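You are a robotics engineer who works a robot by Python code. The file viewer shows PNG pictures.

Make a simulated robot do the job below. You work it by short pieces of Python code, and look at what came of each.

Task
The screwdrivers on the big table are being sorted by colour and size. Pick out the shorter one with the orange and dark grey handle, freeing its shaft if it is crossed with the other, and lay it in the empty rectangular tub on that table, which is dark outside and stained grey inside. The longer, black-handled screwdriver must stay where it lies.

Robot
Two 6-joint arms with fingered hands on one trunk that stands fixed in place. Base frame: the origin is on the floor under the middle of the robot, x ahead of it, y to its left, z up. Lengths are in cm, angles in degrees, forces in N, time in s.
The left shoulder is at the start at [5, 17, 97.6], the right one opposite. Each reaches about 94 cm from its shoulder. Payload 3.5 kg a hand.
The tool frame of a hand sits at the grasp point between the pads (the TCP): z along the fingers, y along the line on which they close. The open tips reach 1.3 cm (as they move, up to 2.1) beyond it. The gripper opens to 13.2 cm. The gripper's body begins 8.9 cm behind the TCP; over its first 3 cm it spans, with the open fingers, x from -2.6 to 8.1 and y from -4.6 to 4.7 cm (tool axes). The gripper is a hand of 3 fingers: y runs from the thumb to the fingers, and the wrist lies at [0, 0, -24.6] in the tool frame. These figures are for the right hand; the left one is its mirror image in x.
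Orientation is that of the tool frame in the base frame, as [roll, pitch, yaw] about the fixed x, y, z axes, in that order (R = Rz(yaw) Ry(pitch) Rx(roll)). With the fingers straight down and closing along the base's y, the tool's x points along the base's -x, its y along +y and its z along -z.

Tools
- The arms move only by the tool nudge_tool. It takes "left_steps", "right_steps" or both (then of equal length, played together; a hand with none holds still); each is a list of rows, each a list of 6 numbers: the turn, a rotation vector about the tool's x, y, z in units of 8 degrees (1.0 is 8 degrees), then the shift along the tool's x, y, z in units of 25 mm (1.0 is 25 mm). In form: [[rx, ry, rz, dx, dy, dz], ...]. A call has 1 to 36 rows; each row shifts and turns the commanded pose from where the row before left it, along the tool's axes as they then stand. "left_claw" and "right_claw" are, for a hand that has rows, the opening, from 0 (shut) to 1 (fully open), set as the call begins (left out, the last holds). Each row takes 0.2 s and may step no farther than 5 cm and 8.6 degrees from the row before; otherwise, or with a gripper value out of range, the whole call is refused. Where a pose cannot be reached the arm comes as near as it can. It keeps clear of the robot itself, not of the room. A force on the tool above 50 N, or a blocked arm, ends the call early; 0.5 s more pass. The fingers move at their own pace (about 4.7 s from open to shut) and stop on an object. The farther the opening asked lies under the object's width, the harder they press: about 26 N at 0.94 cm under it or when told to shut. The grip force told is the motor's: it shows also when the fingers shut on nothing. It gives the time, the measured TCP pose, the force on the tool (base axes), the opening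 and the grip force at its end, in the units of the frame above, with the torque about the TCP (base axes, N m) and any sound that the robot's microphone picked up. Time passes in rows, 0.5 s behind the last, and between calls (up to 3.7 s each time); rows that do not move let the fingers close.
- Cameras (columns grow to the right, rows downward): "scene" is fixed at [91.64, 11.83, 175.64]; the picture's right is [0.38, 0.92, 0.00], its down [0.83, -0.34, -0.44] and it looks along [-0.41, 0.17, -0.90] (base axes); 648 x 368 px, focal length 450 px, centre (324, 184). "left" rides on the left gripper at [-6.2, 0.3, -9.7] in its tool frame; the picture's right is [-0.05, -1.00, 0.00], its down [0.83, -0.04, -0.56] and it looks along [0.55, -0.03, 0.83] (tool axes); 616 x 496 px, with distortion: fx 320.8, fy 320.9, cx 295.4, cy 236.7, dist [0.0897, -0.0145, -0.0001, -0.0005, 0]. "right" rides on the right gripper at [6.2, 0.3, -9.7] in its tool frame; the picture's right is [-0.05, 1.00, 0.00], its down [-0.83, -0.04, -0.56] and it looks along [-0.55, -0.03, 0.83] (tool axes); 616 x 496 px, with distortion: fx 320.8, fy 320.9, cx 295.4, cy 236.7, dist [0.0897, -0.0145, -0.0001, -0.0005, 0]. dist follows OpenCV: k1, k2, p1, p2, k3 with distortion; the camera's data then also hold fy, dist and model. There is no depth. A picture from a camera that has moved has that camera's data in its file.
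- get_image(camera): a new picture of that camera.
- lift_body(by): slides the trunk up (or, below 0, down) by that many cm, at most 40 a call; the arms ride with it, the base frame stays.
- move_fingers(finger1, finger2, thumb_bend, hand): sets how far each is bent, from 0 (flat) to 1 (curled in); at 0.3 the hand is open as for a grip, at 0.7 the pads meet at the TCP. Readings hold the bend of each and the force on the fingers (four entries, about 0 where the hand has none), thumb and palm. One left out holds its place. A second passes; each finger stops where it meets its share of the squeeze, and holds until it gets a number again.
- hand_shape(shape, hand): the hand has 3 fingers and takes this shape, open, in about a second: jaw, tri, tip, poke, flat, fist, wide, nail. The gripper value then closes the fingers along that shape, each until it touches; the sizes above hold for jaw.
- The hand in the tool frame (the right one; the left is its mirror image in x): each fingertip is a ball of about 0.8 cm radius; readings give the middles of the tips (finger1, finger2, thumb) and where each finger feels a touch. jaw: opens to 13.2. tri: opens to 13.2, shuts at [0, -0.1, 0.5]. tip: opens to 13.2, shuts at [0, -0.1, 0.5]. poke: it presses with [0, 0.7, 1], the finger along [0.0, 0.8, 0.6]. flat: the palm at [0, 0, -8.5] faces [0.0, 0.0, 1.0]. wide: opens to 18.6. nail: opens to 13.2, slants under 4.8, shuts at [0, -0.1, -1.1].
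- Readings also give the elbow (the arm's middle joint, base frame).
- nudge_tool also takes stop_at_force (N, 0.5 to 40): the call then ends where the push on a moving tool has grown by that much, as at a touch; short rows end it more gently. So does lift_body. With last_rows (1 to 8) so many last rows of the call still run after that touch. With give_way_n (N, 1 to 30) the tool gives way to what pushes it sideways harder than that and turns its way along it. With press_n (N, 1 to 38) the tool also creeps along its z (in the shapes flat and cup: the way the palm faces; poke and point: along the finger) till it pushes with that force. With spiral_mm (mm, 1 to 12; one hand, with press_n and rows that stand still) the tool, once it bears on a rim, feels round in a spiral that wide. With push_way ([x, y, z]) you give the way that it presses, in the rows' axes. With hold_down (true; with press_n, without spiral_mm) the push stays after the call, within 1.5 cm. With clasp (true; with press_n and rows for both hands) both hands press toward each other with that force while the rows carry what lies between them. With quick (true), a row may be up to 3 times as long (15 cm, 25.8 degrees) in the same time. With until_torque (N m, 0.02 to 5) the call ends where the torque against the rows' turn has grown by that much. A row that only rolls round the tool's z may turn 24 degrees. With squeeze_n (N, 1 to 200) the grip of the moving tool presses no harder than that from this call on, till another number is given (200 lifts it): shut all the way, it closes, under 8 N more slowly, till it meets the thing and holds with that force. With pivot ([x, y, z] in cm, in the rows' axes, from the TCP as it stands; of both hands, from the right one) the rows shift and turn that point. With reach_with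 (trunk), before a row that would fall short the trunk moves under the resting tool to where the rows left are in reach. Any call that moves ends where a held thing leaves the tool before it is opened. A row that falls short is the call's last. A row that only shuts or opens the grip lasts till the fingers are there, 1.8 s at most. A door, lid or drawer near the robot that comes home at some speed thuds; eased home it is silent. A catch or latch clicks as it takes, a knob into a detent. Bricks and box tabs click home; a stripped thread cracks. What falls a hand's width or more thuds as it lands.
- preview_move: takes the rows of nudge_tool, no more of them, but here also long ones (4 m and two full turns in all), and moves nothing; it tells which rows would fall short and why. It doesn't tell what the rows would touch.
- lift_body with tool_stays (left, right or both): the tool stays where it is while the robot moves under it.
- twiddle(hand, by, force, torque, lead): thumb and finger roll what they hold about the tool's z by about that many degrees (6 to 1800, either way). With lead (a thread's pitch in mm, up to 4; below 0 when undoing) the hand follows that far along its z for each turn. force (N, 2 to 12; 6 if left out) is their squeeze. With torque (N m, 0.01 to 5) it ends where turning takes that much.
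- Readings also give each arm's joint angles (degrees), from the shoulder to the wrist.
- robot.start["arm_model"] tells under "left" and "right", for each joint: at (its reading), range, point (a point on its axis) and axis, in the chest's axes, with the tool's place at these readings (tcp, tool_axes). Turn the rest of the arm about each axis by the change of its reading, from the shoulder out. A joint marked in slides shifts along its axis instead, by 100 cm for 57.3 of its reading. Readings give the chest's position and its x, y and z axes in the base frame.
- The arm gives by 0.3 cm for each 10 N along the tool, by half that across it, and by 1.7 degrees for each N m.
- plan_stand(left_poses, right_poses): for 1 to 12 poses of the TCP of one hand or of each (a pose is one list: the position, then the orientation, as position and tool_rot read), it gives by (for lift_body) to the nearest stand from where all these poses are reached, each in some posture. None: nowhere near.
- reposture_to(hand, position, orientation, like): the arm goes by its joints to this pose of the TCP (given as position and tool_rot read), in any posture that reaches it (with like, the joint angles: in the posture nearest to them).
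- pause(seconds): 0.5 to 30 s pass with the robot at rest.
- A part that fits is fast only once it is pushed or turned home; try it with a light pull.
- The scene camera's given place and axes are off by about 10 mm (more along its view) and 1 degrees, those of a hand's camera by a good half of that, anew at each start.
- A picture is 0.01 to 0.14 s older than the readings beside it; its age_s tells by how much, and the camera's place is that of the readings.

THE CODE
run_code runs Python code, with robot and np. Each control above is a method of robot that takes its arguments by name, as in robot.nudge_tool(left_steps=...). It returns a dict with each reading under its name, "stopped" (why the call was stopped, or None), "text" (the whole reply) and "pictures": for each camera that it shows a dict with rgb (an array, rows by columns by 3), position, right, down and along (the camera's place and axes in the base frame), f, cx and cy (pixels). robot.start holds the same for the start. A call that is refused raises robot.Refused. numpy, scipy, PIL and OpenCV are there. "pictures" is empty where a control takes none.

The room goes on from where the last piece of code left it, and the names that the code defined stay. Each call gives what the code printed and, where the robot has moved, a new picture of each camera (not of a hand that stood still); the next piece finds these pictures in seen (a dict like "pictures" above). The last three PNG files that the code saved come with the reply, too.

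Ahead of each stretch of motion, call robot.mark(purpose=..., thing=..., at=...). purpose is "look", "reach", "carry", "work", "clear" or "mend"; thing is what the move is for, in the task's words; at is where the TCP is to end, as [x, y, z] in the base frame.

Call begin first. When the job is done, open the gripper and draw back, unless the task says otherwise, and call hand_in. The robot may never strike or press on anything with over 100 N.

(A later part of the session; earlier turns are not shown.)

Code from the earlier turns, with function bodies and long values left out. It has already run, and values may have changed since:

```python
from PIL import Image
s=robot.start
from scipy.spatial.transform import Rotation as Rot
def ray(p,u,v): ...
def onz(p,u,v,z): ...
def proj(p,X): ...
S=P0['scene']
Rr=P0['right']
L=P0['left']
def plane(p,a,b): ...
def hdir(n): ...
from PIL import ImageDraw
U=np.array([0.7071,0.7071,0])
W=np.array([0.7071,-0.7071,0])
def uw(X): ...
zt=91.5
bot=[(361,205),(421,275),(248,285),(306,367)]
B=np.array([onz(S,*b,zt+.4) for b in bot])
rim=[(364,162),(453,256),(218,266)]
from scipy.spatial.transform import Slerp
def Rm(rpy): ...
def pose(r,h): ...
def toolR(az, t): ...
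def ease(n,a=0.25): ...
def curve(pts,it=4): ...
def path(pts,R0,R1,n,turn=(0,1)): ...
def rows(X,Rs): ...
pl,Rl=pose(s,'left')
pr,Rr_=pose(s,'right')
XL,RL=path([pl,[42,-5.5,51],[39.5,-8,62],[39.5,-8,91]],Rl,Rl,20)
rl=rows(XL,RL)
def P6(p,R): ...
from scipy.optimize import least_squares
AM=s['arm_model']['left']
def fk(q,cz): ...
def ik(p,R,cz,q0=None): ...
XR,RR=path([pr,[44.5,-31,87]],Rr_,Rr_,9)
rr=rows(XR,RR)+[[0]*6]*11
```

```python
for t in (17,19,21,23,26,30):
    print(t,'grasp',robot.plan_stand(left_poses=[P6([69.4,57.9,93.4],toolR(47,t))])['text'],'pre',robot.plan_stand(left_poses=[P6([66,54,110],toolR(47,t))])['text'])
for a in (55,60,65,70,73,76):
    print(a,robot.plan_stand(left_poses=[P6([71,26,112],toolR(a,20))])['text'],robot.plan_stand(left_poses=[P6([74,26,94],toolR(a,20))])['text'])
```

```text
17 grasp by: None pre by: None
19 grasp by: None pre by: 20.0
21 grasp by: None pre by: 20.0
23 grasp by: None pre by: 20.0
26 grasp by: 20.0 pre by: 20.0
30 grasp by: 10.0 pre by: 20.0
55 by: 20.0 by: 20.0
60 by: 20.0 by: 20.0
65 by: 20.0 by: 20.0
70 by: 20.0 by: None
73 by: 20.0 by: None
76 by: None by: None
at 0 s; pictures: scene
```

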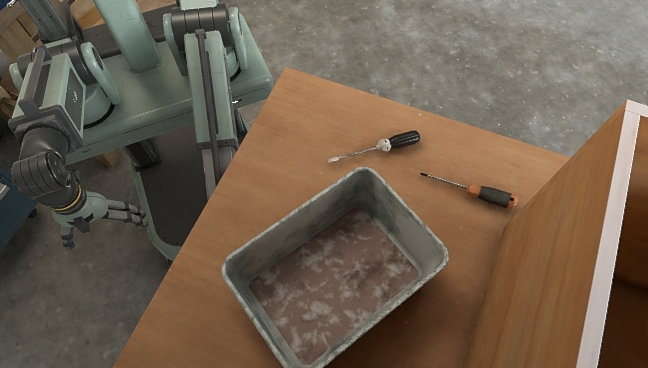

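```python
robot.mark(purpose="reach",thing="shorter screwdriver with the orange and dark grey handle",at=[39.5,-8,91])
r=robot.nudge_tool(left_steps=rl,right_steps=rr,left_claw=0.45)
print(r['text'])
```

```text
time_s: 5.2
left_position: [39.66, -8.25, 91.06]
left_tool_rot: [180.0, 0.1, -180.0]
left_ft_force: [0.6, 0.0, -0.9]
left_torque: [0.0, -0.02, 0.01]
left_opening: 5.85
left_grip_force: 0.1
left_shape: jaw
left_bend: [0.53, 0.53, 0.52]
left_finger forces: [0.0, 0.0, 0.0, 0.0, 0.1, 0.1]
left_fingertips: [[-1.2, 3.68, 0.51], [1.16, 3.68, 0.44], [0.05, -3.81, 0.37]]
left_joint angles: [-36.0, 113.0, 0.0, 2.6, 0.0, -113.0, 126.0]
left_elbow: [32.14, -2.64, 111.81]
right_position: [44.57, -30.97, 87.07]
right_tool_rot: [180.0, 0.0, 180.0]
right_ft_force: [-0.3, 0.3, 0.3]
right_torque: [0.03, 0.04, -0.04]
right_opening: 13.21
right_grip_force: 0.0
right_shape: jaw
right_bend: [0.3, 0.3, 0.3]
right_finger forces: [0.1, 0.1, 0.1, 0.1, 0.1, 0.0]
right_fingertips: [[1.13, 7.36, 0.44], [-1.18, 7.43, 0.49], [-0.01, -7.56, 0.37]]
right_joint angles: [19.4, 108.8, 0.0, 1.3, 0.0, -108.8, -109.4]
right_elbow: [35.71, -27.81, 108.63]
left joints allow a turn about the tool's z of: [290.0, -40.0]
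right joints allow a turn about the tool's z of: [280.0, -60.0]
trunk travel left (down, up): [-46.1, 24.9]
chest position: [0.04, -0.04, 97.49]
chest axes: [[1.0, 0.0, 0.0001], [0.0, 1.0, 0.0004], [-0.0001, -0.0004, 1.0]]
at 5 s; pictures: scene, right, left
```

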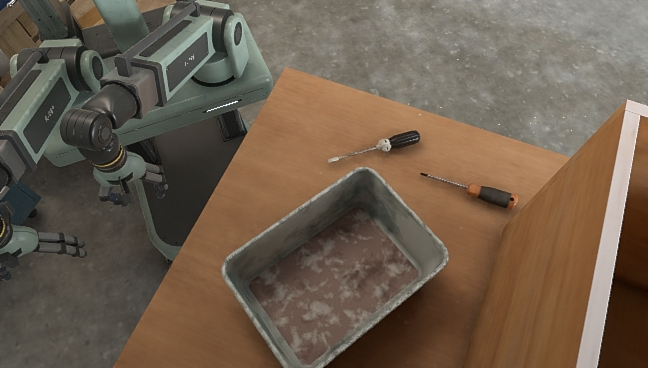

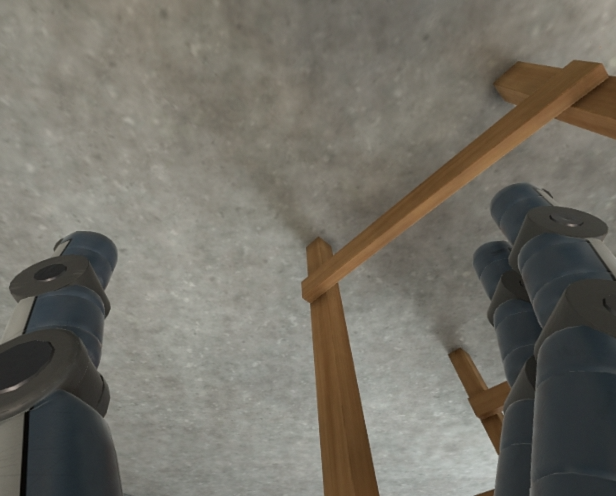

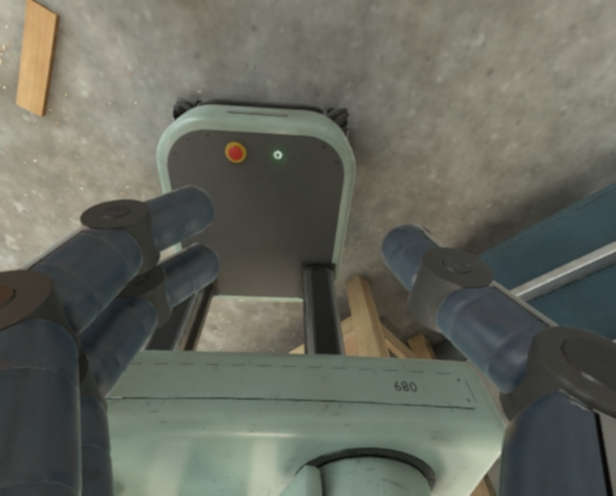

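```python
def tri(obs):
    A=np.zeros((3,3));b=np.zeros(3);L_=[]
    for p,uv in obs:
        d=ray(p,*uv);M=np.eye(3)-np.outer(d,d);A+=M;b+=M@p['position'];L_.append((M,p['position']))
    X=np.linalg.solve(A,b);return X,[round(float(np.linalg.norm(M@(X-c))),2) for M,c in L_]
L1=seen['left']
X,e=tri([(L1,(406,387)),(S,(86.3,150.7))]);print(X,e)
def onx(p,u,v,x):
    d=ray(p,u,v);return p['position']+d*(x-p['position'][0])/d[0]
print(onx(L1,505,432,X[0]-1),onx(L1,465,362,X[0]-1),onx(S,272,80,X[0]-1),onx(S,266,99,X[0]-1))
print(uw(onx(S,272,80,X[0]-1)))
```

```text
[ 21.06 -18.59  84.96] [0.37, 0.37]
[ 20.06 -25.11  87.5 ] [ 20.06 -24.83  81.64] [20.06 27.64 87.2 ] [20.06 25.27 80.71]
[33.73 -5.36 87.2 ]
at 5 s; pictures: none, as the robot has not moved
```

```python
robot.mark(purpose="reach",thing="shorter screwdriver with the orange and dark grey handle",at=[39.6,-8.2,112])
r=robot.lift_body(by=21)
print(r['text'])
pl,Rl=pose(r,'left')
for t in (16,18,20,22):
    X1,R1=path([pl,[66,54,110]],Rl,toolR(47,t),20)
    X2,R2=path([[66,54,110],[69.4,57.9,93.4]],toolR(47,t),toolR(47,t),6)
    print(t,robot.preview_move(left_steps=rows(X1,R1)+rows(X2,R2))['text'])
for a in (70,74,78,82):
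    X1,R1=path([pl,[66,54,110]],Rl,toolR(47,20),12)
    X2,R2=path([[66,54,110],[72,26,114],[74,26,94]],toolR(47,20),toolR(a,20),12)
    print(a,robot.preview_move(left_steps=rows(X1,R1)+rows(X2,R2))['text'])
```

```text
time_s: 8.4
left_position: [39.6, -8.2, 111.96]
left_tool_rot: [180.0, 0.1, -180.0]
left_ft_force: [-0.6, 0.7, 0.4]
left_torque: [0.0, 0.03, 0.01]
left_opening: 5.85
left_grip_force: 0.1
left_shape: jaw
left_bend: [0.53, 0.53, 0.52]
left_finger forces: [0.0, 0.0, 0.0, 0.0, 0.0, 0.0]
left_fingertips: [[-1.2, 3.68, 0.51], [1.16, 3.68, 0.44], [0.05, -3.81, 0.37]]
left_joint angles: [-36.1, 113.1, 0.0, 2.6, 0.0, -113.1, 126.1]
left_elbow: [32.17, -2.98, 132.76]
right_position: [44.48, -31.11, 108.07]
right_tool_rot: [180.0, 0.0, 180.0]
right_ft_force: [0.9, -0.1, 0.4]
right_torque: [0.0, -0.04, 0.0]
right_opening: 13.21
right_grip_force: 0.1
right_shape: jaw
right_bend: [0.3, 0.3, 0.3]
right_finger forces: [0.1, 0.0, 0.0, 0.0, 0.0, 0.0]
right_fingertips: [[1.13, 7.36, 0.44], [-1.18, 7.43, 0.49], [-0.01, -7.56, 0.37]]
right_joint angles: [19.4, 108.9, 0.0, 1.3, 0.0, -108.9, -109.4]
right_elbow: [35.44, -27.96, 129.68]
trunk travel left (down, up): [-67.1, 3.9]
chest position: [-0.14, -0.04, 118.35]
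chest axes: [[1.0, 0.0, 0.0001], [0.0, 1.0, 0.0004], [-0.0001, -0.0004, 1.0]]
16 every row is in reach
left fingertips at the last pose, as now bent (base frame): [[67.5, 61.4, 93.3], [65.9, 59.7, 92.6], [72.2, 55.4, 93.0]]
18 every row is in reach
left fingertips at the last pose, as now bent (base frame): [[67.6, 61.4, 93.4], [66.0, 59.7, 92.6], [72.3, 55.4, 93.1]]
20 every row is in reach
left fingertips at the last pose, as now bent (base frame): [[67.5, 61.4, 93.4], [66.0, 59.8, 92.6], [72.2, 55.4, 93.1]]
22 every row is in reach
left fingertips at the last pose, as now bent (base frame): [[67.6, 61.4, 93.4], [66.0, 59.8, 92.5], [72.3, 55.4, 93.1]]
70 every row is in reach
left fingertips at the last pose, as now bent (base frame): [[70.9, 28.5, 94.0], [70.1, 26.4, 93.2], [77.6, 24.8, 93.7]]
74 every row is in reach
left fingertips at the last pose, as now bent (base frame): [[70.7, 28.3, 94.0], [70.1, 26.1, 93.2], [77.6, 25.1, 93.7]]
78 every row is in reach
left fingertips at the last pose, as now bent (base frame): [[70.6, 28.0, 94.0], [70.1, 25.8, 93.2], [77.7, 25.3, 93.6]]
82 every row is in reach
left fingertips at the last pose, as now bent (base frame): [[70.5, 27.8, 94.0], [70.1, 25.6, 93.2], [77.7, 25.6, 93.7]]
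at 8 s; pictures: scene, right, left
```

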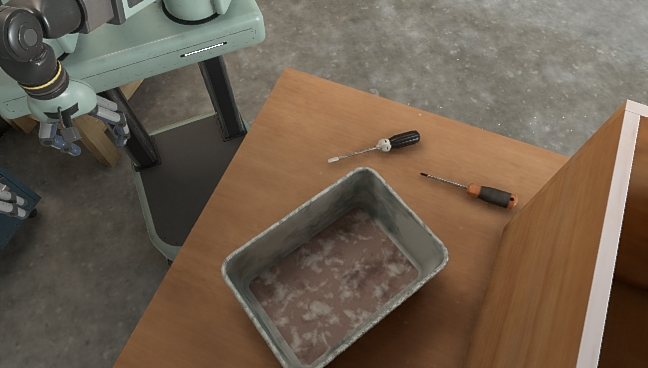

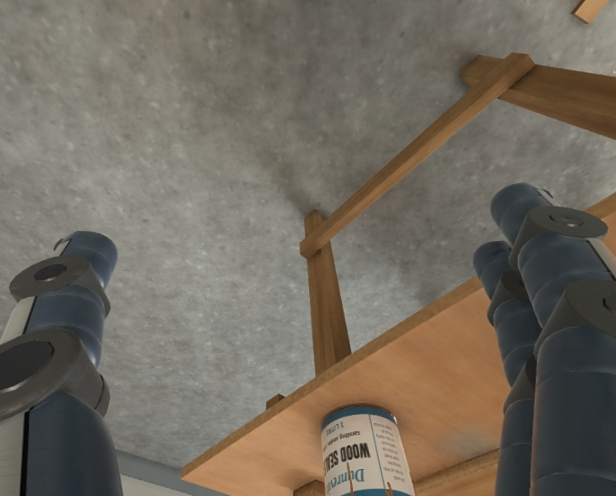

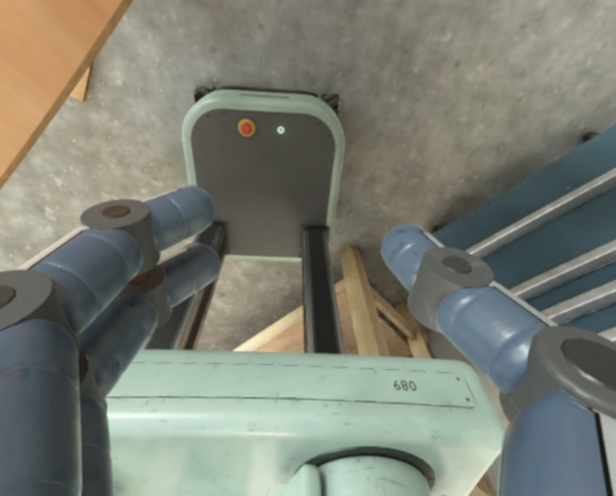

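```python
P2=dict(seen)
def edge(p,a,b):
    n=plane(p,a,b);return n,n@p['position']
n0,d0=edge(S,(286.5,67),(113,368))
for p,a,b,w in [(P2['right'],(183,478),(482,287),65),(P2['left'],(0,176),(121,0),25)]:
    n,d=edge(p,a,b);X=np.linalg.solve(np.array([n0,n,W]),[d0,d,w]);print(uw(X))
print('can',onz(P2['right'],360,404,91.5))
```

```text
[36.89 65.   91.03]
[36.32 25.   89.6 ]
can [ 85.37 -23.64  91.5 ]
at 8 s; pictures: none, as the robot has not moved
```

```python
pl,Rl=pose(r,'left')
pre=np.array([65.3,54.2,107.5])
X1,R1=path([pl,[52,20,113],[59.5,42,113],pre],Rl,toolR(47.5,18),24,turn=(0,.9))
rw=rows(X1,R1);print(np.linalg.norm(np.array(rw)[:,3:],axis=1).max()*2.5)
pv=robot.preview_move(left_steps=rw)['text'];print(pv)
if pv.startswith('every'):
    robot.mark(purpose="reach",thing="shorter screwdriver with the orange and dark grey handle",at=pre.tolist())
    r=robot.nudge_tool(left_steps=rw);print(r['text'])
```

```text
3.4784455924892854
every row is in reach
left fingertips at the last pose, as now bent (base frame): [[63.4, 57.7, 107.4], [61.9, 56.0, 106.7], [68.2, 51.7, 107.2]]
time_s: 14.6
left_position: [65.2, 54.11, 107.44]
left_tool_rot: [179.9, 17.5, -132.7]
left_ft_force: [1.5, -0.9, 0.3]
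left_torque: [-0.02, -0.01, 0.0]
left_opening: 5.85
left_grip_force: 0.1
left_shape: jaw
left_bend: [0.53, 0.53, 0.52]
left_finger forces: [0.1, 0.0, 0.0, 0.0, 0.0, 0.1]
left_fingertips: [[-1.2, 3.68, 0.51], [1.16, 3.68, 0.44], [0.05, -3.81, 0.37]]
left_joint angles: [29.8, 101.2, 0.0, 13.1, -5.4, -84.5, 107.3]
left_elbow: [51.62, 43.84, 129.23]
right_position: [44.45, -30.98, 108.21]
right_tool_rot: [180.0, 0.0, 180.0]
right_ft_force: [-0.5, -1.2, -0.9]
right_torque: [-0.02, -0.01, -0.02]
right_opening: 13.21
right_grip_force: 0.0
right_shape: jaw
right_bend: [0.3, 0.3, 0.3]
right_finger forces: [0.0, 0.0, 0.1, 0.0, 0.0, 0.0]
right_fingertips: [[1.13, 7.36, 0.44], [-1.18, 7.43, 0.49], [-0.01, -7.56, 0.37]]
right_joint angles: [19.4, 109.0, 0.0, 1.3, 0.0, -109.0, -109.4]
right_elbow: [35.45, -27.76, 129.63]
left joints allow a turn about the tool's z of: [280.0, -60.0]
trunk travel left (down, up): [-67.1, 3.9]
chest position: [-0.01, 0.06, 118.36]
chest axes: [[1.0, 0.0, -0.0001], [0.0, 1.0, -0.0002], [0.0001, 0.0002, 1.0]]
at 15 s; pictures: scene, left
```

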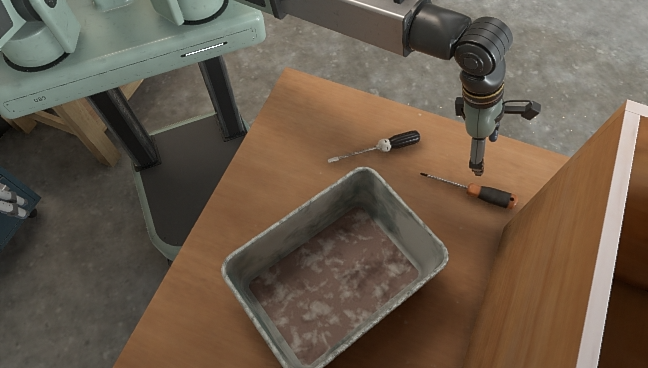

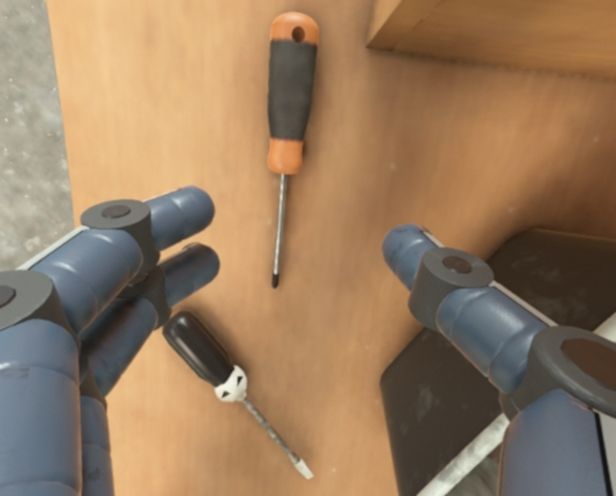

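```python
L3=seen['left'];S3=seen['scene']
pts={'tip':((274.5,288),(420,173.5)),'neck':((284.5,174),(467,187.5)),'hole':((298,34),(511.8,199.3)),'cab':((367,46),(503,230)),'btip':((310,477),(328,161)),'bneck':((243,399),(377,147.3)),'speck':((393,166),(461,228.2)),'speck2':((332,469),(320.6,173.2))}
for k_,(a,b) in pts.items():
    X,e=tri([(L3,a),(S3,b)]);print(k_,X,uw(X),e)
for z in (91.5,92.5,93.5):
    print(z,[uw(onz(L3,*uv,z))[:2] for uv in [(295,12),(269,75),(316,78),(284.5,174),(274.5,288)]])
pl,Rl=pose(r,'left')
tips=pl+Rl.apply(np.array(r['left_fingertips']));print(proj(L3,tips),proj(S3,tips),proj(S3,[L3['position'],pl+Rl.apply([0,0,-24.6])]))
im=Image.fromarray(L3['rgb']).resize((1232,992),Image.LANCZOS);d=ImageDraw.Draw(im)
for u,v in (proj(L3,tips)+.5)*2: d.ellipse((u-4,v-4,u+4,v+4),fill='red')
im.save('a.png')
im=Image.fromarray(S3['rgb']).crop((400,0,600,260)).resize((1000,1300),Image.LANCZOS);d=ImageDraw.Draw(im)
for u,v in (proj(S3,list(tips)+[L3['position'],pl+Rl.apply([0,0,-24.6])])+.5-[400,0])*5: d.ellipse((u-4,v-4,u+4,v+4),fill='red')
im.save('b.png')
```

```text
tip [58.07 47.62 91.  ] [74.73  7.39 91.  ] [0.6, 0.6]
neck [65.17 55.02 90.96] [84.99  7.18 90.96] [0.23, 0.23]
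hole [71.8  61.48 92.57] [94.24  7.3  92.57] [0.21, 0.21]
cab [76.15 58.02 89.17] [94.87 12.82 89.17] [0.19, 0.19]
btip [48.51 30.5  93.01] [55.87 12.74 93.01] [0.85, 0.85]
bneck [49.45 41.54 92.98] [64.34  5.6  92.98] [0.84, 0.84]
speck [72.56 49.51 90.43] [86.32 16.3  90.43] [0.14, 0.14]
speck2 [49.79 28.22 91.45] [55.16 15.25 91.45] [0.9, 0.9]
91.5 [array([96.02,  6.96]), array([91.95,  5.36]), array([92.09,  8.91]), array([84.82,  7.09]), array([74.45,  7.02])]
92.5 [array([95.7 ,  6.97]), array([91.78,  5.43]), array([91.91,  8.85]), array([84.92,  7.1 ]), array([74.93,  7.03])]
93.5 [array([95.38,  6.99]), array([91.61,  5.51]), array([91.74,  8.79]), array([85.01,  7.11]), array([75.4 ,  7.04])]
[[191.7  187.87]
 [199.16 244.81]
 [398.57 230.14]] [[499.2  133.66]
 [485.44 131.92]
 [483.68 166.81]] [[531.98 114.27]
 [490.73  39.83]]
at 15 s; pictures: a.png, b.png
```

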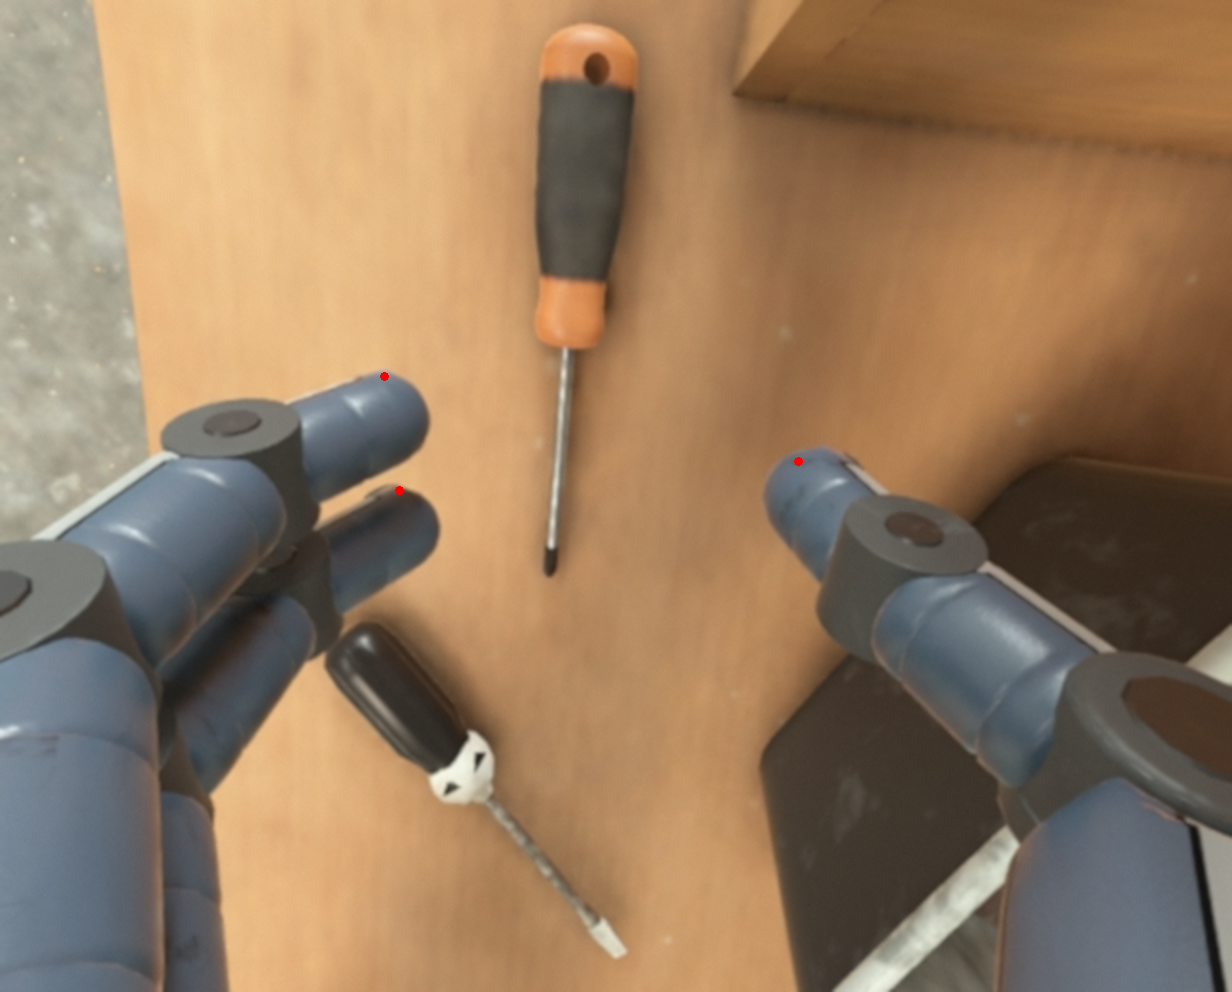

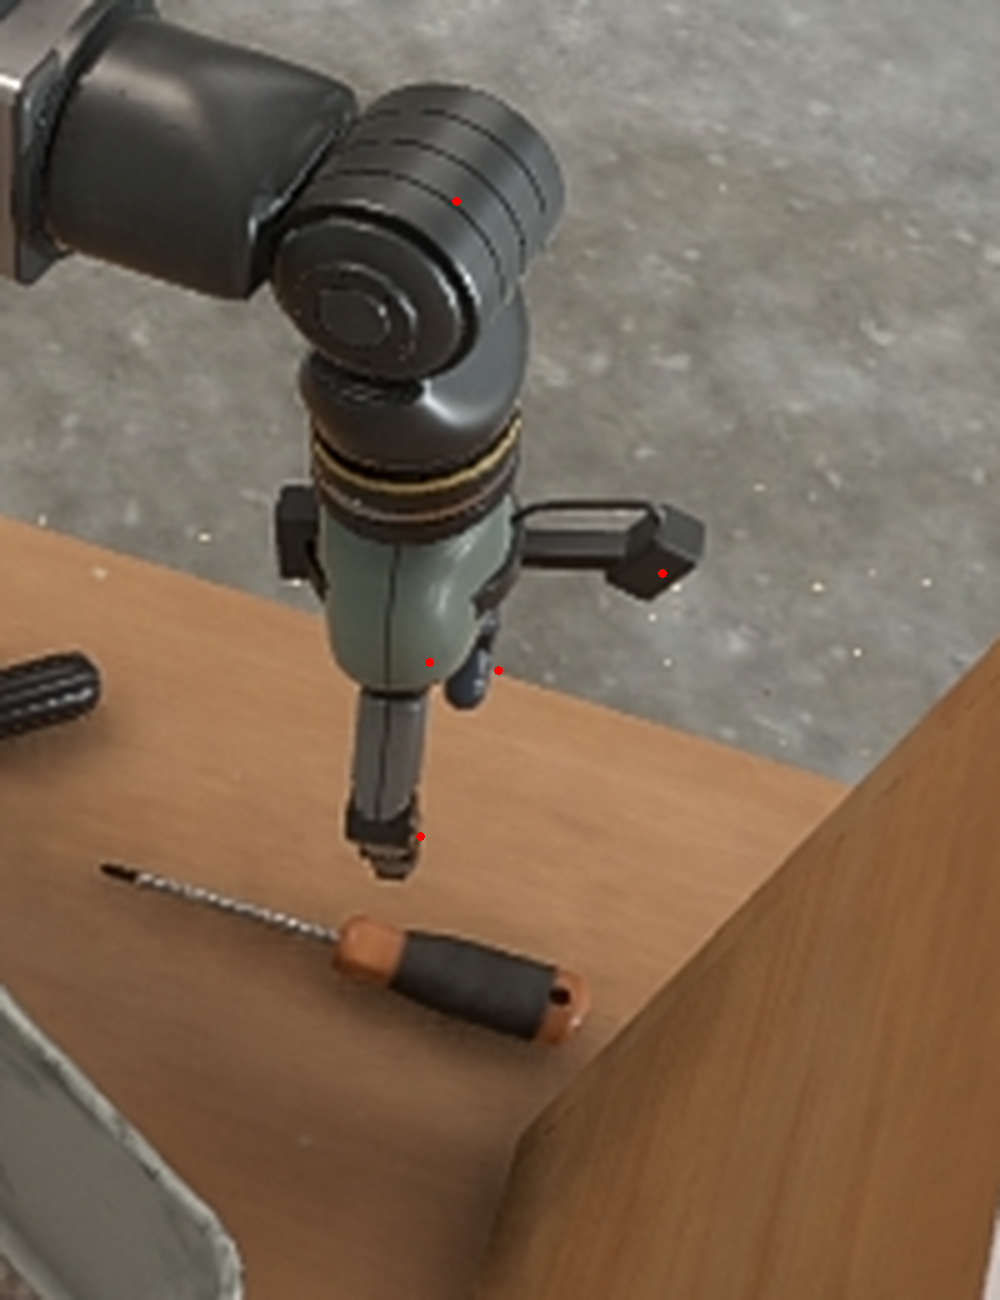

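```python
def corr(p,c):
    M=np.stack([p['right'],p['down'],p['along']],1)
    q=dict(p);M2=M@Rot.from_rotvec(c[:3],degrees=True).as_matrix()
    q['right'],q['down'],q['along']=M2.T;q['position']=p['position']+M@c[3:];return q
r3=r
p0,R0=pose(s,'left');tips0=p0+R0.apply(np.array(s['left_fingertips']))
p0r,R0r=pose(s,'right');tips0r=p0r+R0r.apply(np.array(s['right_fingertips']))
known=[('L',L3,tips[0],(192,208),2),('L',L3,tips[1],(198,264),2),('L',L3,tips[2],(404.5,247.5),2),
 ('L',L,tips0[0],(74,203),4),('L',L,tips0[1],(93,261),4),('L',L,tips0[2],(511,253),4),
 ('S',S,pl+Rl.apply([0,0,-24.6]),(483.1,45.9),1.5),('S',S,tips[0],(492.7,137.5),1),
 ('S',S,p0r+[0,0,24.6],(41.6,173.8),2),('S',S,tips0r[2],(70.6,243.8),1),('S',S,tips0r[1],(143.8,222.4),1)]
free={k_:[('L',L3,a,1.5),('S',S,b,.7 if k_!='cab' else 2.5)] for k_,(a,b) in pts.items()}
free['led']=[('L',L,(344,339),1.5),('L',L1,(278,154),1.5),('L',P2['left'],(280.5,130),1.5)]
free['680']=[('L',L1,(406,387),2),('S',S,(86.3,150.7),.7)]
ontable=['cab','speck','speck2']
lines=[('u','S',S,(286.5,67)),('u','S',S,(113,368)),('u','L',P2['left'],(0,176)),('u','L',P2['left'],(121,0)),
       ('w','S',S,(286.5,67)),('w','S',S,(570,157)),('w','L',L3,(47,0)),('w','L',L3,(73.5,228))]
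def ba():
    names=list(free)
    x0=np.r_[np.zeros(12),91,37,-7.5,45,np.concatenate([tri([(o[1],o[2]) for o in free[n]])[0] for n in names])]
    def f(x):
        c={'S':x[:6],'L':x[6:12]};e=[x[:3]/.7,x[3:6]/[.8,.8,1.8],x[6:9]/.5,x[9:12]/.5]
        for k_,p,X,uv,sg in known: e.append((proj(corr(p,c[k_]),X)[0]-uv)/sg)
        a=np.radians(x[15]);ax={'u':(np.array([np.cos(a),np.sin(a),0]),x[13]),'w':(np.array([np.sin(a),-np.cos(a),0]),x[14])}
        for l,k_,p,uv in lines: e.append([(onz(corr(p,c[k_]),*uv,x[12])@ax[l][0]-ax[l][1])/.2])
        for i,n in enumerate(names):
            X=x[16+3*i:19+3*i]
            for k_,p,uv,sg in free[n]: e.append((proj(corr(p,c[k_]),X)[0]-uv)/sg)
            if n in ontable: e.append([(X[2]-x[12])/.1])
        return np.concatenate(e)
    o=least_squares(f,x0,loss='soft_l1');x=o.x
    sd=np.sqrt(np.diag(np.linalg.inv(o.jac.T@o.jac)))
    print('rms',np.sqrt((o.fun**2).mean()),x[:6],x[6:12],x[12:16],sd[12])
    for i,n in enumerate(names): print(n,x[16+3*i:19+3*i],uw(x[16+3*i:19+3*i]))
    return x
x=ba();cS,cL,zt=x[:6],x[6:12],x[12]
Lc=corr(L3,cL);Sc=corr(S,cS)
print([uw(onz(Lc,*uv,zt+1.65))[:2] for uv in [(295,12),(270,42),(317,45),(267.5,95),(313,97),(270,137),(305,140),(267,163),(302,165),(284.5,174),(274.5,288)]])
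B=np.array([onz(Sc,*b,zt+.4) for b in bot]);print(B,B.mean(0))
for z in(100,103,106,109):
    Q=np.array([onz(Sc,*b,z) for b in rim]);print(z,Q[:,:2].ravel(),(Q[1]+Q[2])/2)
for z in (125,130,135,140): print(z,uw(onz(Sc,627,100,z)))
```

```text
rms 0.5301948301703632 [ 1.06  0.29  0.15 -0.13  0.89 -1.95] [ 0.74  0.12 -0.15 -0.14 -0.56  0.29] [90.96 36.24 -9.83 45.17] 0.20311827180212122
tip [58.33 48.56 91.59] [75.58  6.91 91.59]
neck [65.52 55.71 92.47] [85.72  6.94 92.47]
hole [71.96 61.91 94.13] [94.66  7.11 94.13]
cab [76.06 58.73 90.95] [95.31 12.25 90.95]
btip [48.26 31.2  92.52] [56.19 12.07 92.52]
bneck [49.38 42.42 92.86] [64.91  4.92 92.86]
speck [72.68 50.42 90.98] [87.05 15.74 90.98]
speck2 [49.57 28.9  90.95] [55.49 14.61 90.95]
led [21.04 -4.89 26.46] [11.42 18.33 26.46]
680 [ 15.57 -20.69  80.23] [-3.62 25.64 80.23]
[array([96.33,  6.78]), array([94.46,  5.22]), array([94.6 ,  8.47]), array([91.18,  5.26]), array([91.37,  8.56]), array([88.35,  5.63]), array([88.39,  8.28]), array([86.43,  5.53]), array([86.54,  8.24]), array([85.74,  6.94]), array([76.03,  6.9 ])]
[[60.12 33.67 91.36]
 [78.16 38.11 91.36]
 [67.03  6.54 91.36]
 [84.93 11.37 91.36]] [72.56 22.42 91.36]
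100 [55.21 35.89 78.83 42.29 64.41  3.2 ] [ 71.62  22.75 100.  ]
103 [56.68 34.92 79.39 41.08 65.53  3.51] [ 72.46  22.29 103.  ]
106 [58.16 33.95 79.95 39.86 66.65  3.82] [ 73.3   21.84 106.  ]
109 [59.64 32.99 80.5  38.64 67.77  4.12] [ 74.14  21.38 109.  ]
125 [ 99.05   3.94 125.  ]
130 [ 96.61   9.14 130.  ]
135 [ 94.17  14.34 135.  ]
140 [ 91.73  19.54 140.  ]
at 15 s; pictures: none, as the robot has not moved
```

```python
def xyz(u,w,z): return u*U+w*W+np.array([0,0,z])
G=xyz(90.8,6.9,92.8);RG=toolR(45.3,18)
print(G,ik(G,RG,118.36))
pl,Rl=pose(r,'left')
near=xyz(90.5,6.9,96)
X1,R1=path([pl,xyz(89.3,6.9,101),near],Rl,RG,9)
rw=rows(X1,R1);X2,R2=path([near,G],RG,RG,4)
pv=robot.preview_move(left_steps=rw+rows(X2,R2))['text'];print(pv)
if pv.startswith('every'):
    robot.mark(purpose="reach",thing="shorter screwdriver with the orange and dark grey handle",at=G.tolist())
    r=robot.nudge_tool(left_steps=rw);print(r['text'])
```

```text
[69.08 59.33 92.8 ] [ 32.14  88.19   0.    15.7   -4.28 -70.68 103.94]
every row is in reach
left fingertips at the last pose, as now bent (base frame): [[67.5, 63.0, 92.8], [65.9, 61.4, 92.1], [72.0, 56.9, 92.6]]
time_s: 16.9
left_position: [68.95, 59.33, 96.14]
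left_tool_rot: [-180.0, 18.2, -134.6]
left_ft_force: [0.0, -1.0, 0.3]
left_torque: [-0.01, 0.01, 0.0]
left_opening: 5.85
left_grip_force: 0.0
left_shape: jaw
left_bend: [0.53, 0.53, 0.52]
left_finger forces: [0.0, 0.0, 0.1, 0.0, 0.0, 0.0]
left_fingertips: [[-1.2, 3.68, 0.51], [1.16, 3.68, 0.44], [0.05, -3.81, 0.37]]
left_joint angles: [32.1, 91.0, 0.0, 15.6, -4.3, -73.3, 103.9]
left_elbow: [55.17, 48.71, 119.17]
right_position: [44.45, -30.97, 108.21]
right_tool_rot: [180.0, 0.0, 180.0]
right_ft_force: [0.2, -0.6, 0.3]
right_torque: [-0.01, 0.0, -0.01]
right_opening: 13.21
right_grip_force: 0.1
right_shape: jaw
right_bend: [0.3, 0.3, 0.3]
right_finger forces: [0.0, 0.1, 0.1, 0.0, 0.0, 0.1]
right_fingertips: [[1.13, 7.36, 0.44], [-1.18, 7.43, 0.49], [-0.01, -7.56, 0.37]]
right_joint angles: [19.4, 109.0, 0.0, 1.3, 0.0, -109.0, -109.4]
right_elbow: [35.45, -27.76, 129.63]
left joints allow a turn about the tool's z of: [270.0, -60.0]
trunk travel left (down, up): [-67.1, 3.9]
chest position: [0.0, 0.07, 118.36]
chest axes: [[1.0, 0.0, -0.0001], [0.0, 1.0, -0.0003], [0.0001, 0.0003, 1.0]]
at 17 s; pictures: scene, left
```

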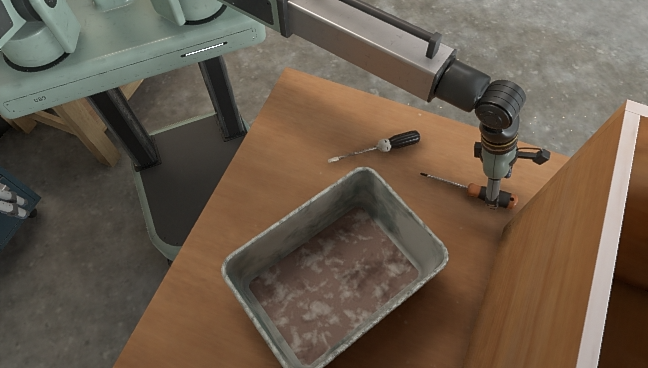

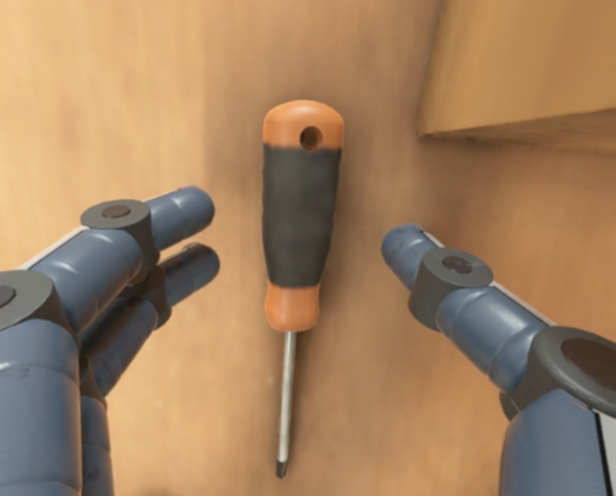

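```python
L4=seen['left']
for n,uv in {'tip':(280.5,477),'neck':(291,331),'hole':(311,138),'cab':(418,135)}.items(): free[n].append(('L',L4,uv,1.5 if n!='neck' else 10))
x=ba();cS,cL,zt=x[:6],x[6:12],x[12]
Lc=corr(L4,cL);Sc=corr(S,cS)
print([uw(onz(Lc,*uv,zt+1.65))[:2] for uv in [(304,99),(263,143),(343,148),(262,215),(335,218),(269,285),(321,287)]])
pl,Rl=pose(r,'left');print(uw(pl),[uw(t) for t in pl+Rl.apply(np.array(r['left_fingertips']))])
```

```text
rms 0.5399142364424689 [ 1.12  0.25  0.11 -0.07  0.9  -1.92] [ 0.48  0.02 -0.24 -0.12 -0.62  0.3 ] [91.09 36.2  -9.74 45.21] 0.18693360510937104
tip [58.23 48.56 91.68] [75.51  6.84 91.68]
neck [65.46 55.67 92.61] [85.66  6.92 92.61]
hole [71.87 61.86 94.23] [94.56  7.08 94.23]
cab [75.86 58.62 91.09] [95.09 12.2  91.09]
btip [48.25 31.17 92.66] [56.16 12.07 92.66]
bneck [49.35 42.39 92.97] [64.87  4.92 92.97]
speck [72.6  50.42 91.1 ] [86.99 15.68 91.1 ]
speck2 [49.55 28.88 91.09] [55.46 14.61 91.09]
led [20.7  -4.84 26.42] [11.21 18.06 26.42]
680 [ 15.56 -20.69  80.32] [-3.63 25.63 80.32]
[array([96.07,  6.77]), array([94.29,  5.17]), array([94.29,  8.54]), array([91.23,  5.22]), array([91.28,  8.49]), array([87.88,  5.66]), array([87.91,  8.13])]
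[90.71  6.8  96.14] [array([91.98,  3.11, 96.03]), array([89.72,  3.13, 95.36]), array([90.8 , 10.61, 95.77])]
at 17 s; pictures: none, as the robot has not moved
```

```python
def brief(r): print({k:r[k] for k in r if (k.startswith('left') or k in('stopped','time_s','sound','sounds'))})
G=xyz(90.85,6.85,92.88)
X1,R1=path([pl,G],Rl,Rl,7)
robot.mark(purpose="reach",thing="shorter screwdriver with the orange and dark grey handle",at=G.tolist())
r=robot.nudge_tool(left_steps=rows(X1,R1),stop_at_force=4);brief(r)
if r['stopped'] is None:
    r=robot.nudge_tool(left_steps=[[0]*6],left_claw=0.0,squeeze_n=18);print(r['text'])
```

```text
{'stopped': None, 'time_s': 18.9, 'left_position': [69.23, 59.25, 92.92], 'left_tool_rot': [-180.0, 18.2, -134.6], 'left_ft_force': [-0.3, 0.3, 0.1], 'left_torque': [0.0, -0.01, 0.0], 'left_opening': 5.85, 'left_grip_force': 0.0, 'left_shape': 'jaw', 'left_bend': [0.53, 0.53, 0.52], 'left_finger forces': [0.0, 0.0, 0.1, 0.0, 0.1, 0.1], 'left_fingertips': [[-1.2, 3.68, 0.51], [1.16, 3.68, 0.44], [0.05, -3.81, 0.37]], 'left_joint angles': [32.1, 88.3, 0.0, 15.7, -4.4, -70.6, 104.2], 'left_elbow': [55.05, 48.55, 116.8], "left joints allow a turn about the tool's z of": [270.0, -60.0]}
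time_s: 20.8
left_position: [69.23, 59.26, 92.9]
left_tool_rot: [179.9, 18.3, -134.6]
left_ft_force: [0.5, 0.1, -0.7]
left_mean force: [0.01, 0.18, 0.05]
left_torque: [0.01, -0.03, 0.01]
left_opening: 2.91
left_grip_force: 17.9
left_shape: jaw
left_bend: [0.61, 0.61, 0.62]
left_finger forces: [7.7, 7.8, 0.0, 0.1, 15.4, 0.0]
left_fingertips: [[-1.23, 2.37, 0.48], [1.19, 2.31, 0.45], [0.02, -2.02, 0.31]]
left_touch: [[-1.09, 1.76, 0.51], [1.13, 1.83, 0.48], [-0.08, -1.36, 0.31]]
left_joint angles: [32.1, 88.3, 0.0, 15.7, -4.4, -70.5, 104.2]
left_elbow: [55.36, 48.44, 116.5]
right_position: [44.45, -30.97, 108.21]
right_tool_rot: [180.0, 0.0, 180.0]
right_ft_force: [0.0, 0.9, 0.2]
right_mean force: [-0.1, 0.05, 0.07]
right_torque: [0.02, 0.0, -0.01]
right_opening: 13.21
right_grip_force: 0.0
right_shape: jaw
right_bend: [0.3, 0.3, 0.3]
right_finger forces: [0.1, 0.0, 0.0, 0.0, 0.0, 0.1]
right_fingertips: [[1.13, 7.36, 0.44], [-1.18, 7.43, 0.49], [-0.01, -7.56, 0.37]]
right_joint angles: [19.4, 109.0, 0.0, 1.3, 0.0, -109.0, -109.4]
right_elbow: [35.45, -27.76, 129.63]
left joints allow a turn about the tool's z of: [270.0, -60.0]
trunk travel left (down, up): [-67.1, 3.9]
chest position: [0.0, 0.07, 118.36]
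chest axes: [[1.0, 0.0, -0.0001], [0.0, 1.0, -0.0003], [0.0001, 0.0003, 1.0]]
at 21 s; pictures: scene, left
```

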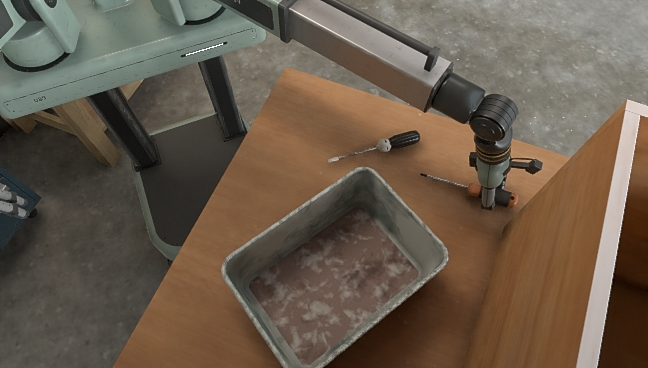

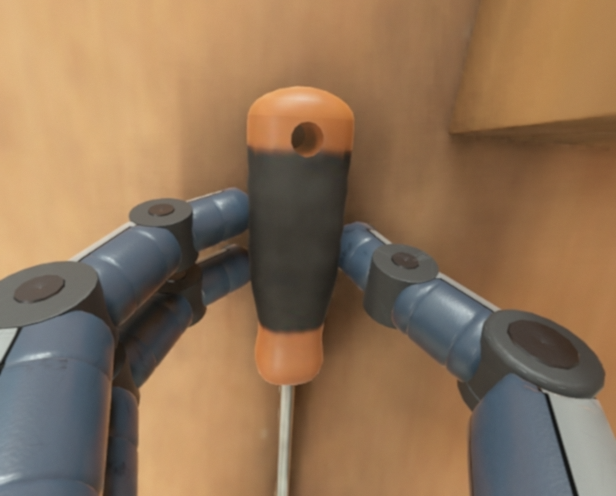

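```python
L5=seen['left']
pl,Rl=pose(r,'left')
up=xyz(86,8.5,110)
X1,R1=path([pl,xyz(90.3,6.9,99),up],Rl,Rl,10)
rw=rows(X1,R1)
pv=robot.preview_move(left_steps=rw)['text'];print(pv)
if pv.startswith('every'):
    robot.mark(purpose="carry",thing="shorter screwdriver with the orange and dark grey handle",at=up.tolist())
    r=robot.nudge_tool(left_steps=rw);brief(r)
```

```text
every row is in reach
left fingertips at the last pose, as now bent (base frame): [[65.8, 57.5, 109.9], [64.3, 55.8, 109.1], [68.1, 53.5, 109.7]]
{'stopped': 'stopped in row 7 (left hand): the held thing left the tool; the commanded pose is now the measured one', 'time_s': 22.4, 'left_position': [67.74, 57.2, 103.83], 'left_tool_rot': [180.0, 18.3, -134.5], 'left_ft_force': [-0.4, 0.3, 0.3], 'left_torque': [-0.02, 0.0, -0.02], 'left_opening': 0.56, 'left_grip_force': 0.1, 'left_shape': 'jaw', 'left_bend': [0.67, 0.67, 0.69], 'left_finger forces': [0.0, 0.1, 0.0, 0.0, 0.0, 0.0], 'left_fingertips': [[-1.16, 1.2, 0.5], [1.26, 1.28, 0.54], [-0.01, -0.91, 0.45]], 'left_joint angles': [31.2, 97.5, 0.0, 14.7, -4.5, -79.7, 104.4], 'left_elbow': [53.89, 46.7, 126.07], "left joints allow a turn about the tool's z of": [270.0, -60.0]}
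at 22 s; pictures: scene, left
```

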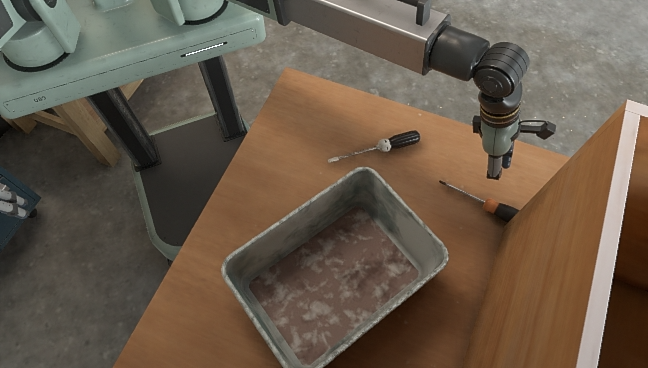

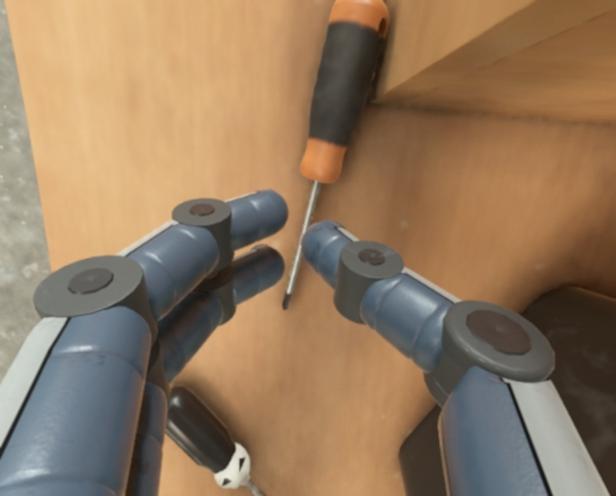

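```python
print(r['text'])
g=robot.get_image(camera='left');L6=g['pictures']['left']
g2=robot.get_image(camera='scene');S6=g2['pictures']['scene']
print(g['text'])
Image.fromarray(L6['rgb']).crop((180,0,480,330)).resize((1200,1320),Image.LANCZOS).save('a.png')
Image.fromarray(S6['rgb']).crop((410,140,570,260)).resize((1280,960),Image.LANCZOS).save('b.png')
Image.fromarray(L5['rgb']).crop((120,60,480,420)).resize((1260,1260),Image.LANCZOS).save('c.png')
```

```text
time_s: 22.4
left_position: [67.74, 57.2, 103.83]
left_tool_rot: [180.0, 18.3, -134.5]
left_ft_force: [-0.4, 0.3, 0.3]
left_torque: [-0.02, 0.0, -0.02]
left_opening: 0.56
left_grip_force: 0.1
left_shape: jaw
left_bend: [0.67, 0.67, 0.69]
left_finger forces: [0.0, 0.1, 0.0, 0.0, 0.0, 0.0]
left_fingertips: [[-1.16, 1.2, 0.5], [1.26, 1.28, 0.54], [-0.01, -0.91, 0.45]]
left_joint angles: [31.2, 97.5, 0.0, 14.7, -4.5, -79.7, 104.4]
left_elbow: [53.89, 46.7, 126.07]
right_position: [44.44, -30.98, 108.21]
right_tool_rot: [180.0, 0.0, 180.0]
right_ft_force: [-0.4, 0.1, -0.2]
right_torque: [0.03, 0.02, -0.01]
right_opening: 13.21
right_grip_force: 0.1
right_shape: jaw
right_bend: [0.3, 0.3, 0.3]
right_finger forces: [0.0, 0.1, 0.1, 0.0, 0.0, 0.0]
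right_fingertips: [[1.13, 7.36, 0.44], [-1.18, 7.43, 0.49], [-0.01, -7.56, 0.37]]
right_joint angles: [19.4, 109.0, 0.0, 1.3, 0.0, -109.0, -109.4]
right_elbow: [35.45, -27.76, 129.63]
left joints allow a turn about the tool's z of: [270.0, -60.0]
trunk travel left (down, up): [-66.9, 4.1]
chest position: [-0.02, 0.06, 118.36]
chest axes: [[1.0, 0.0, 0.0], [0.0, 1.0, -0.0001], [0.0, 0.0001, 1.0]]
stopped in row 7 (left hand): the held thing left the tool; the commanded pose is now the measured one
taken
at 22 s; pictures: a.png, b.png, c.png
```

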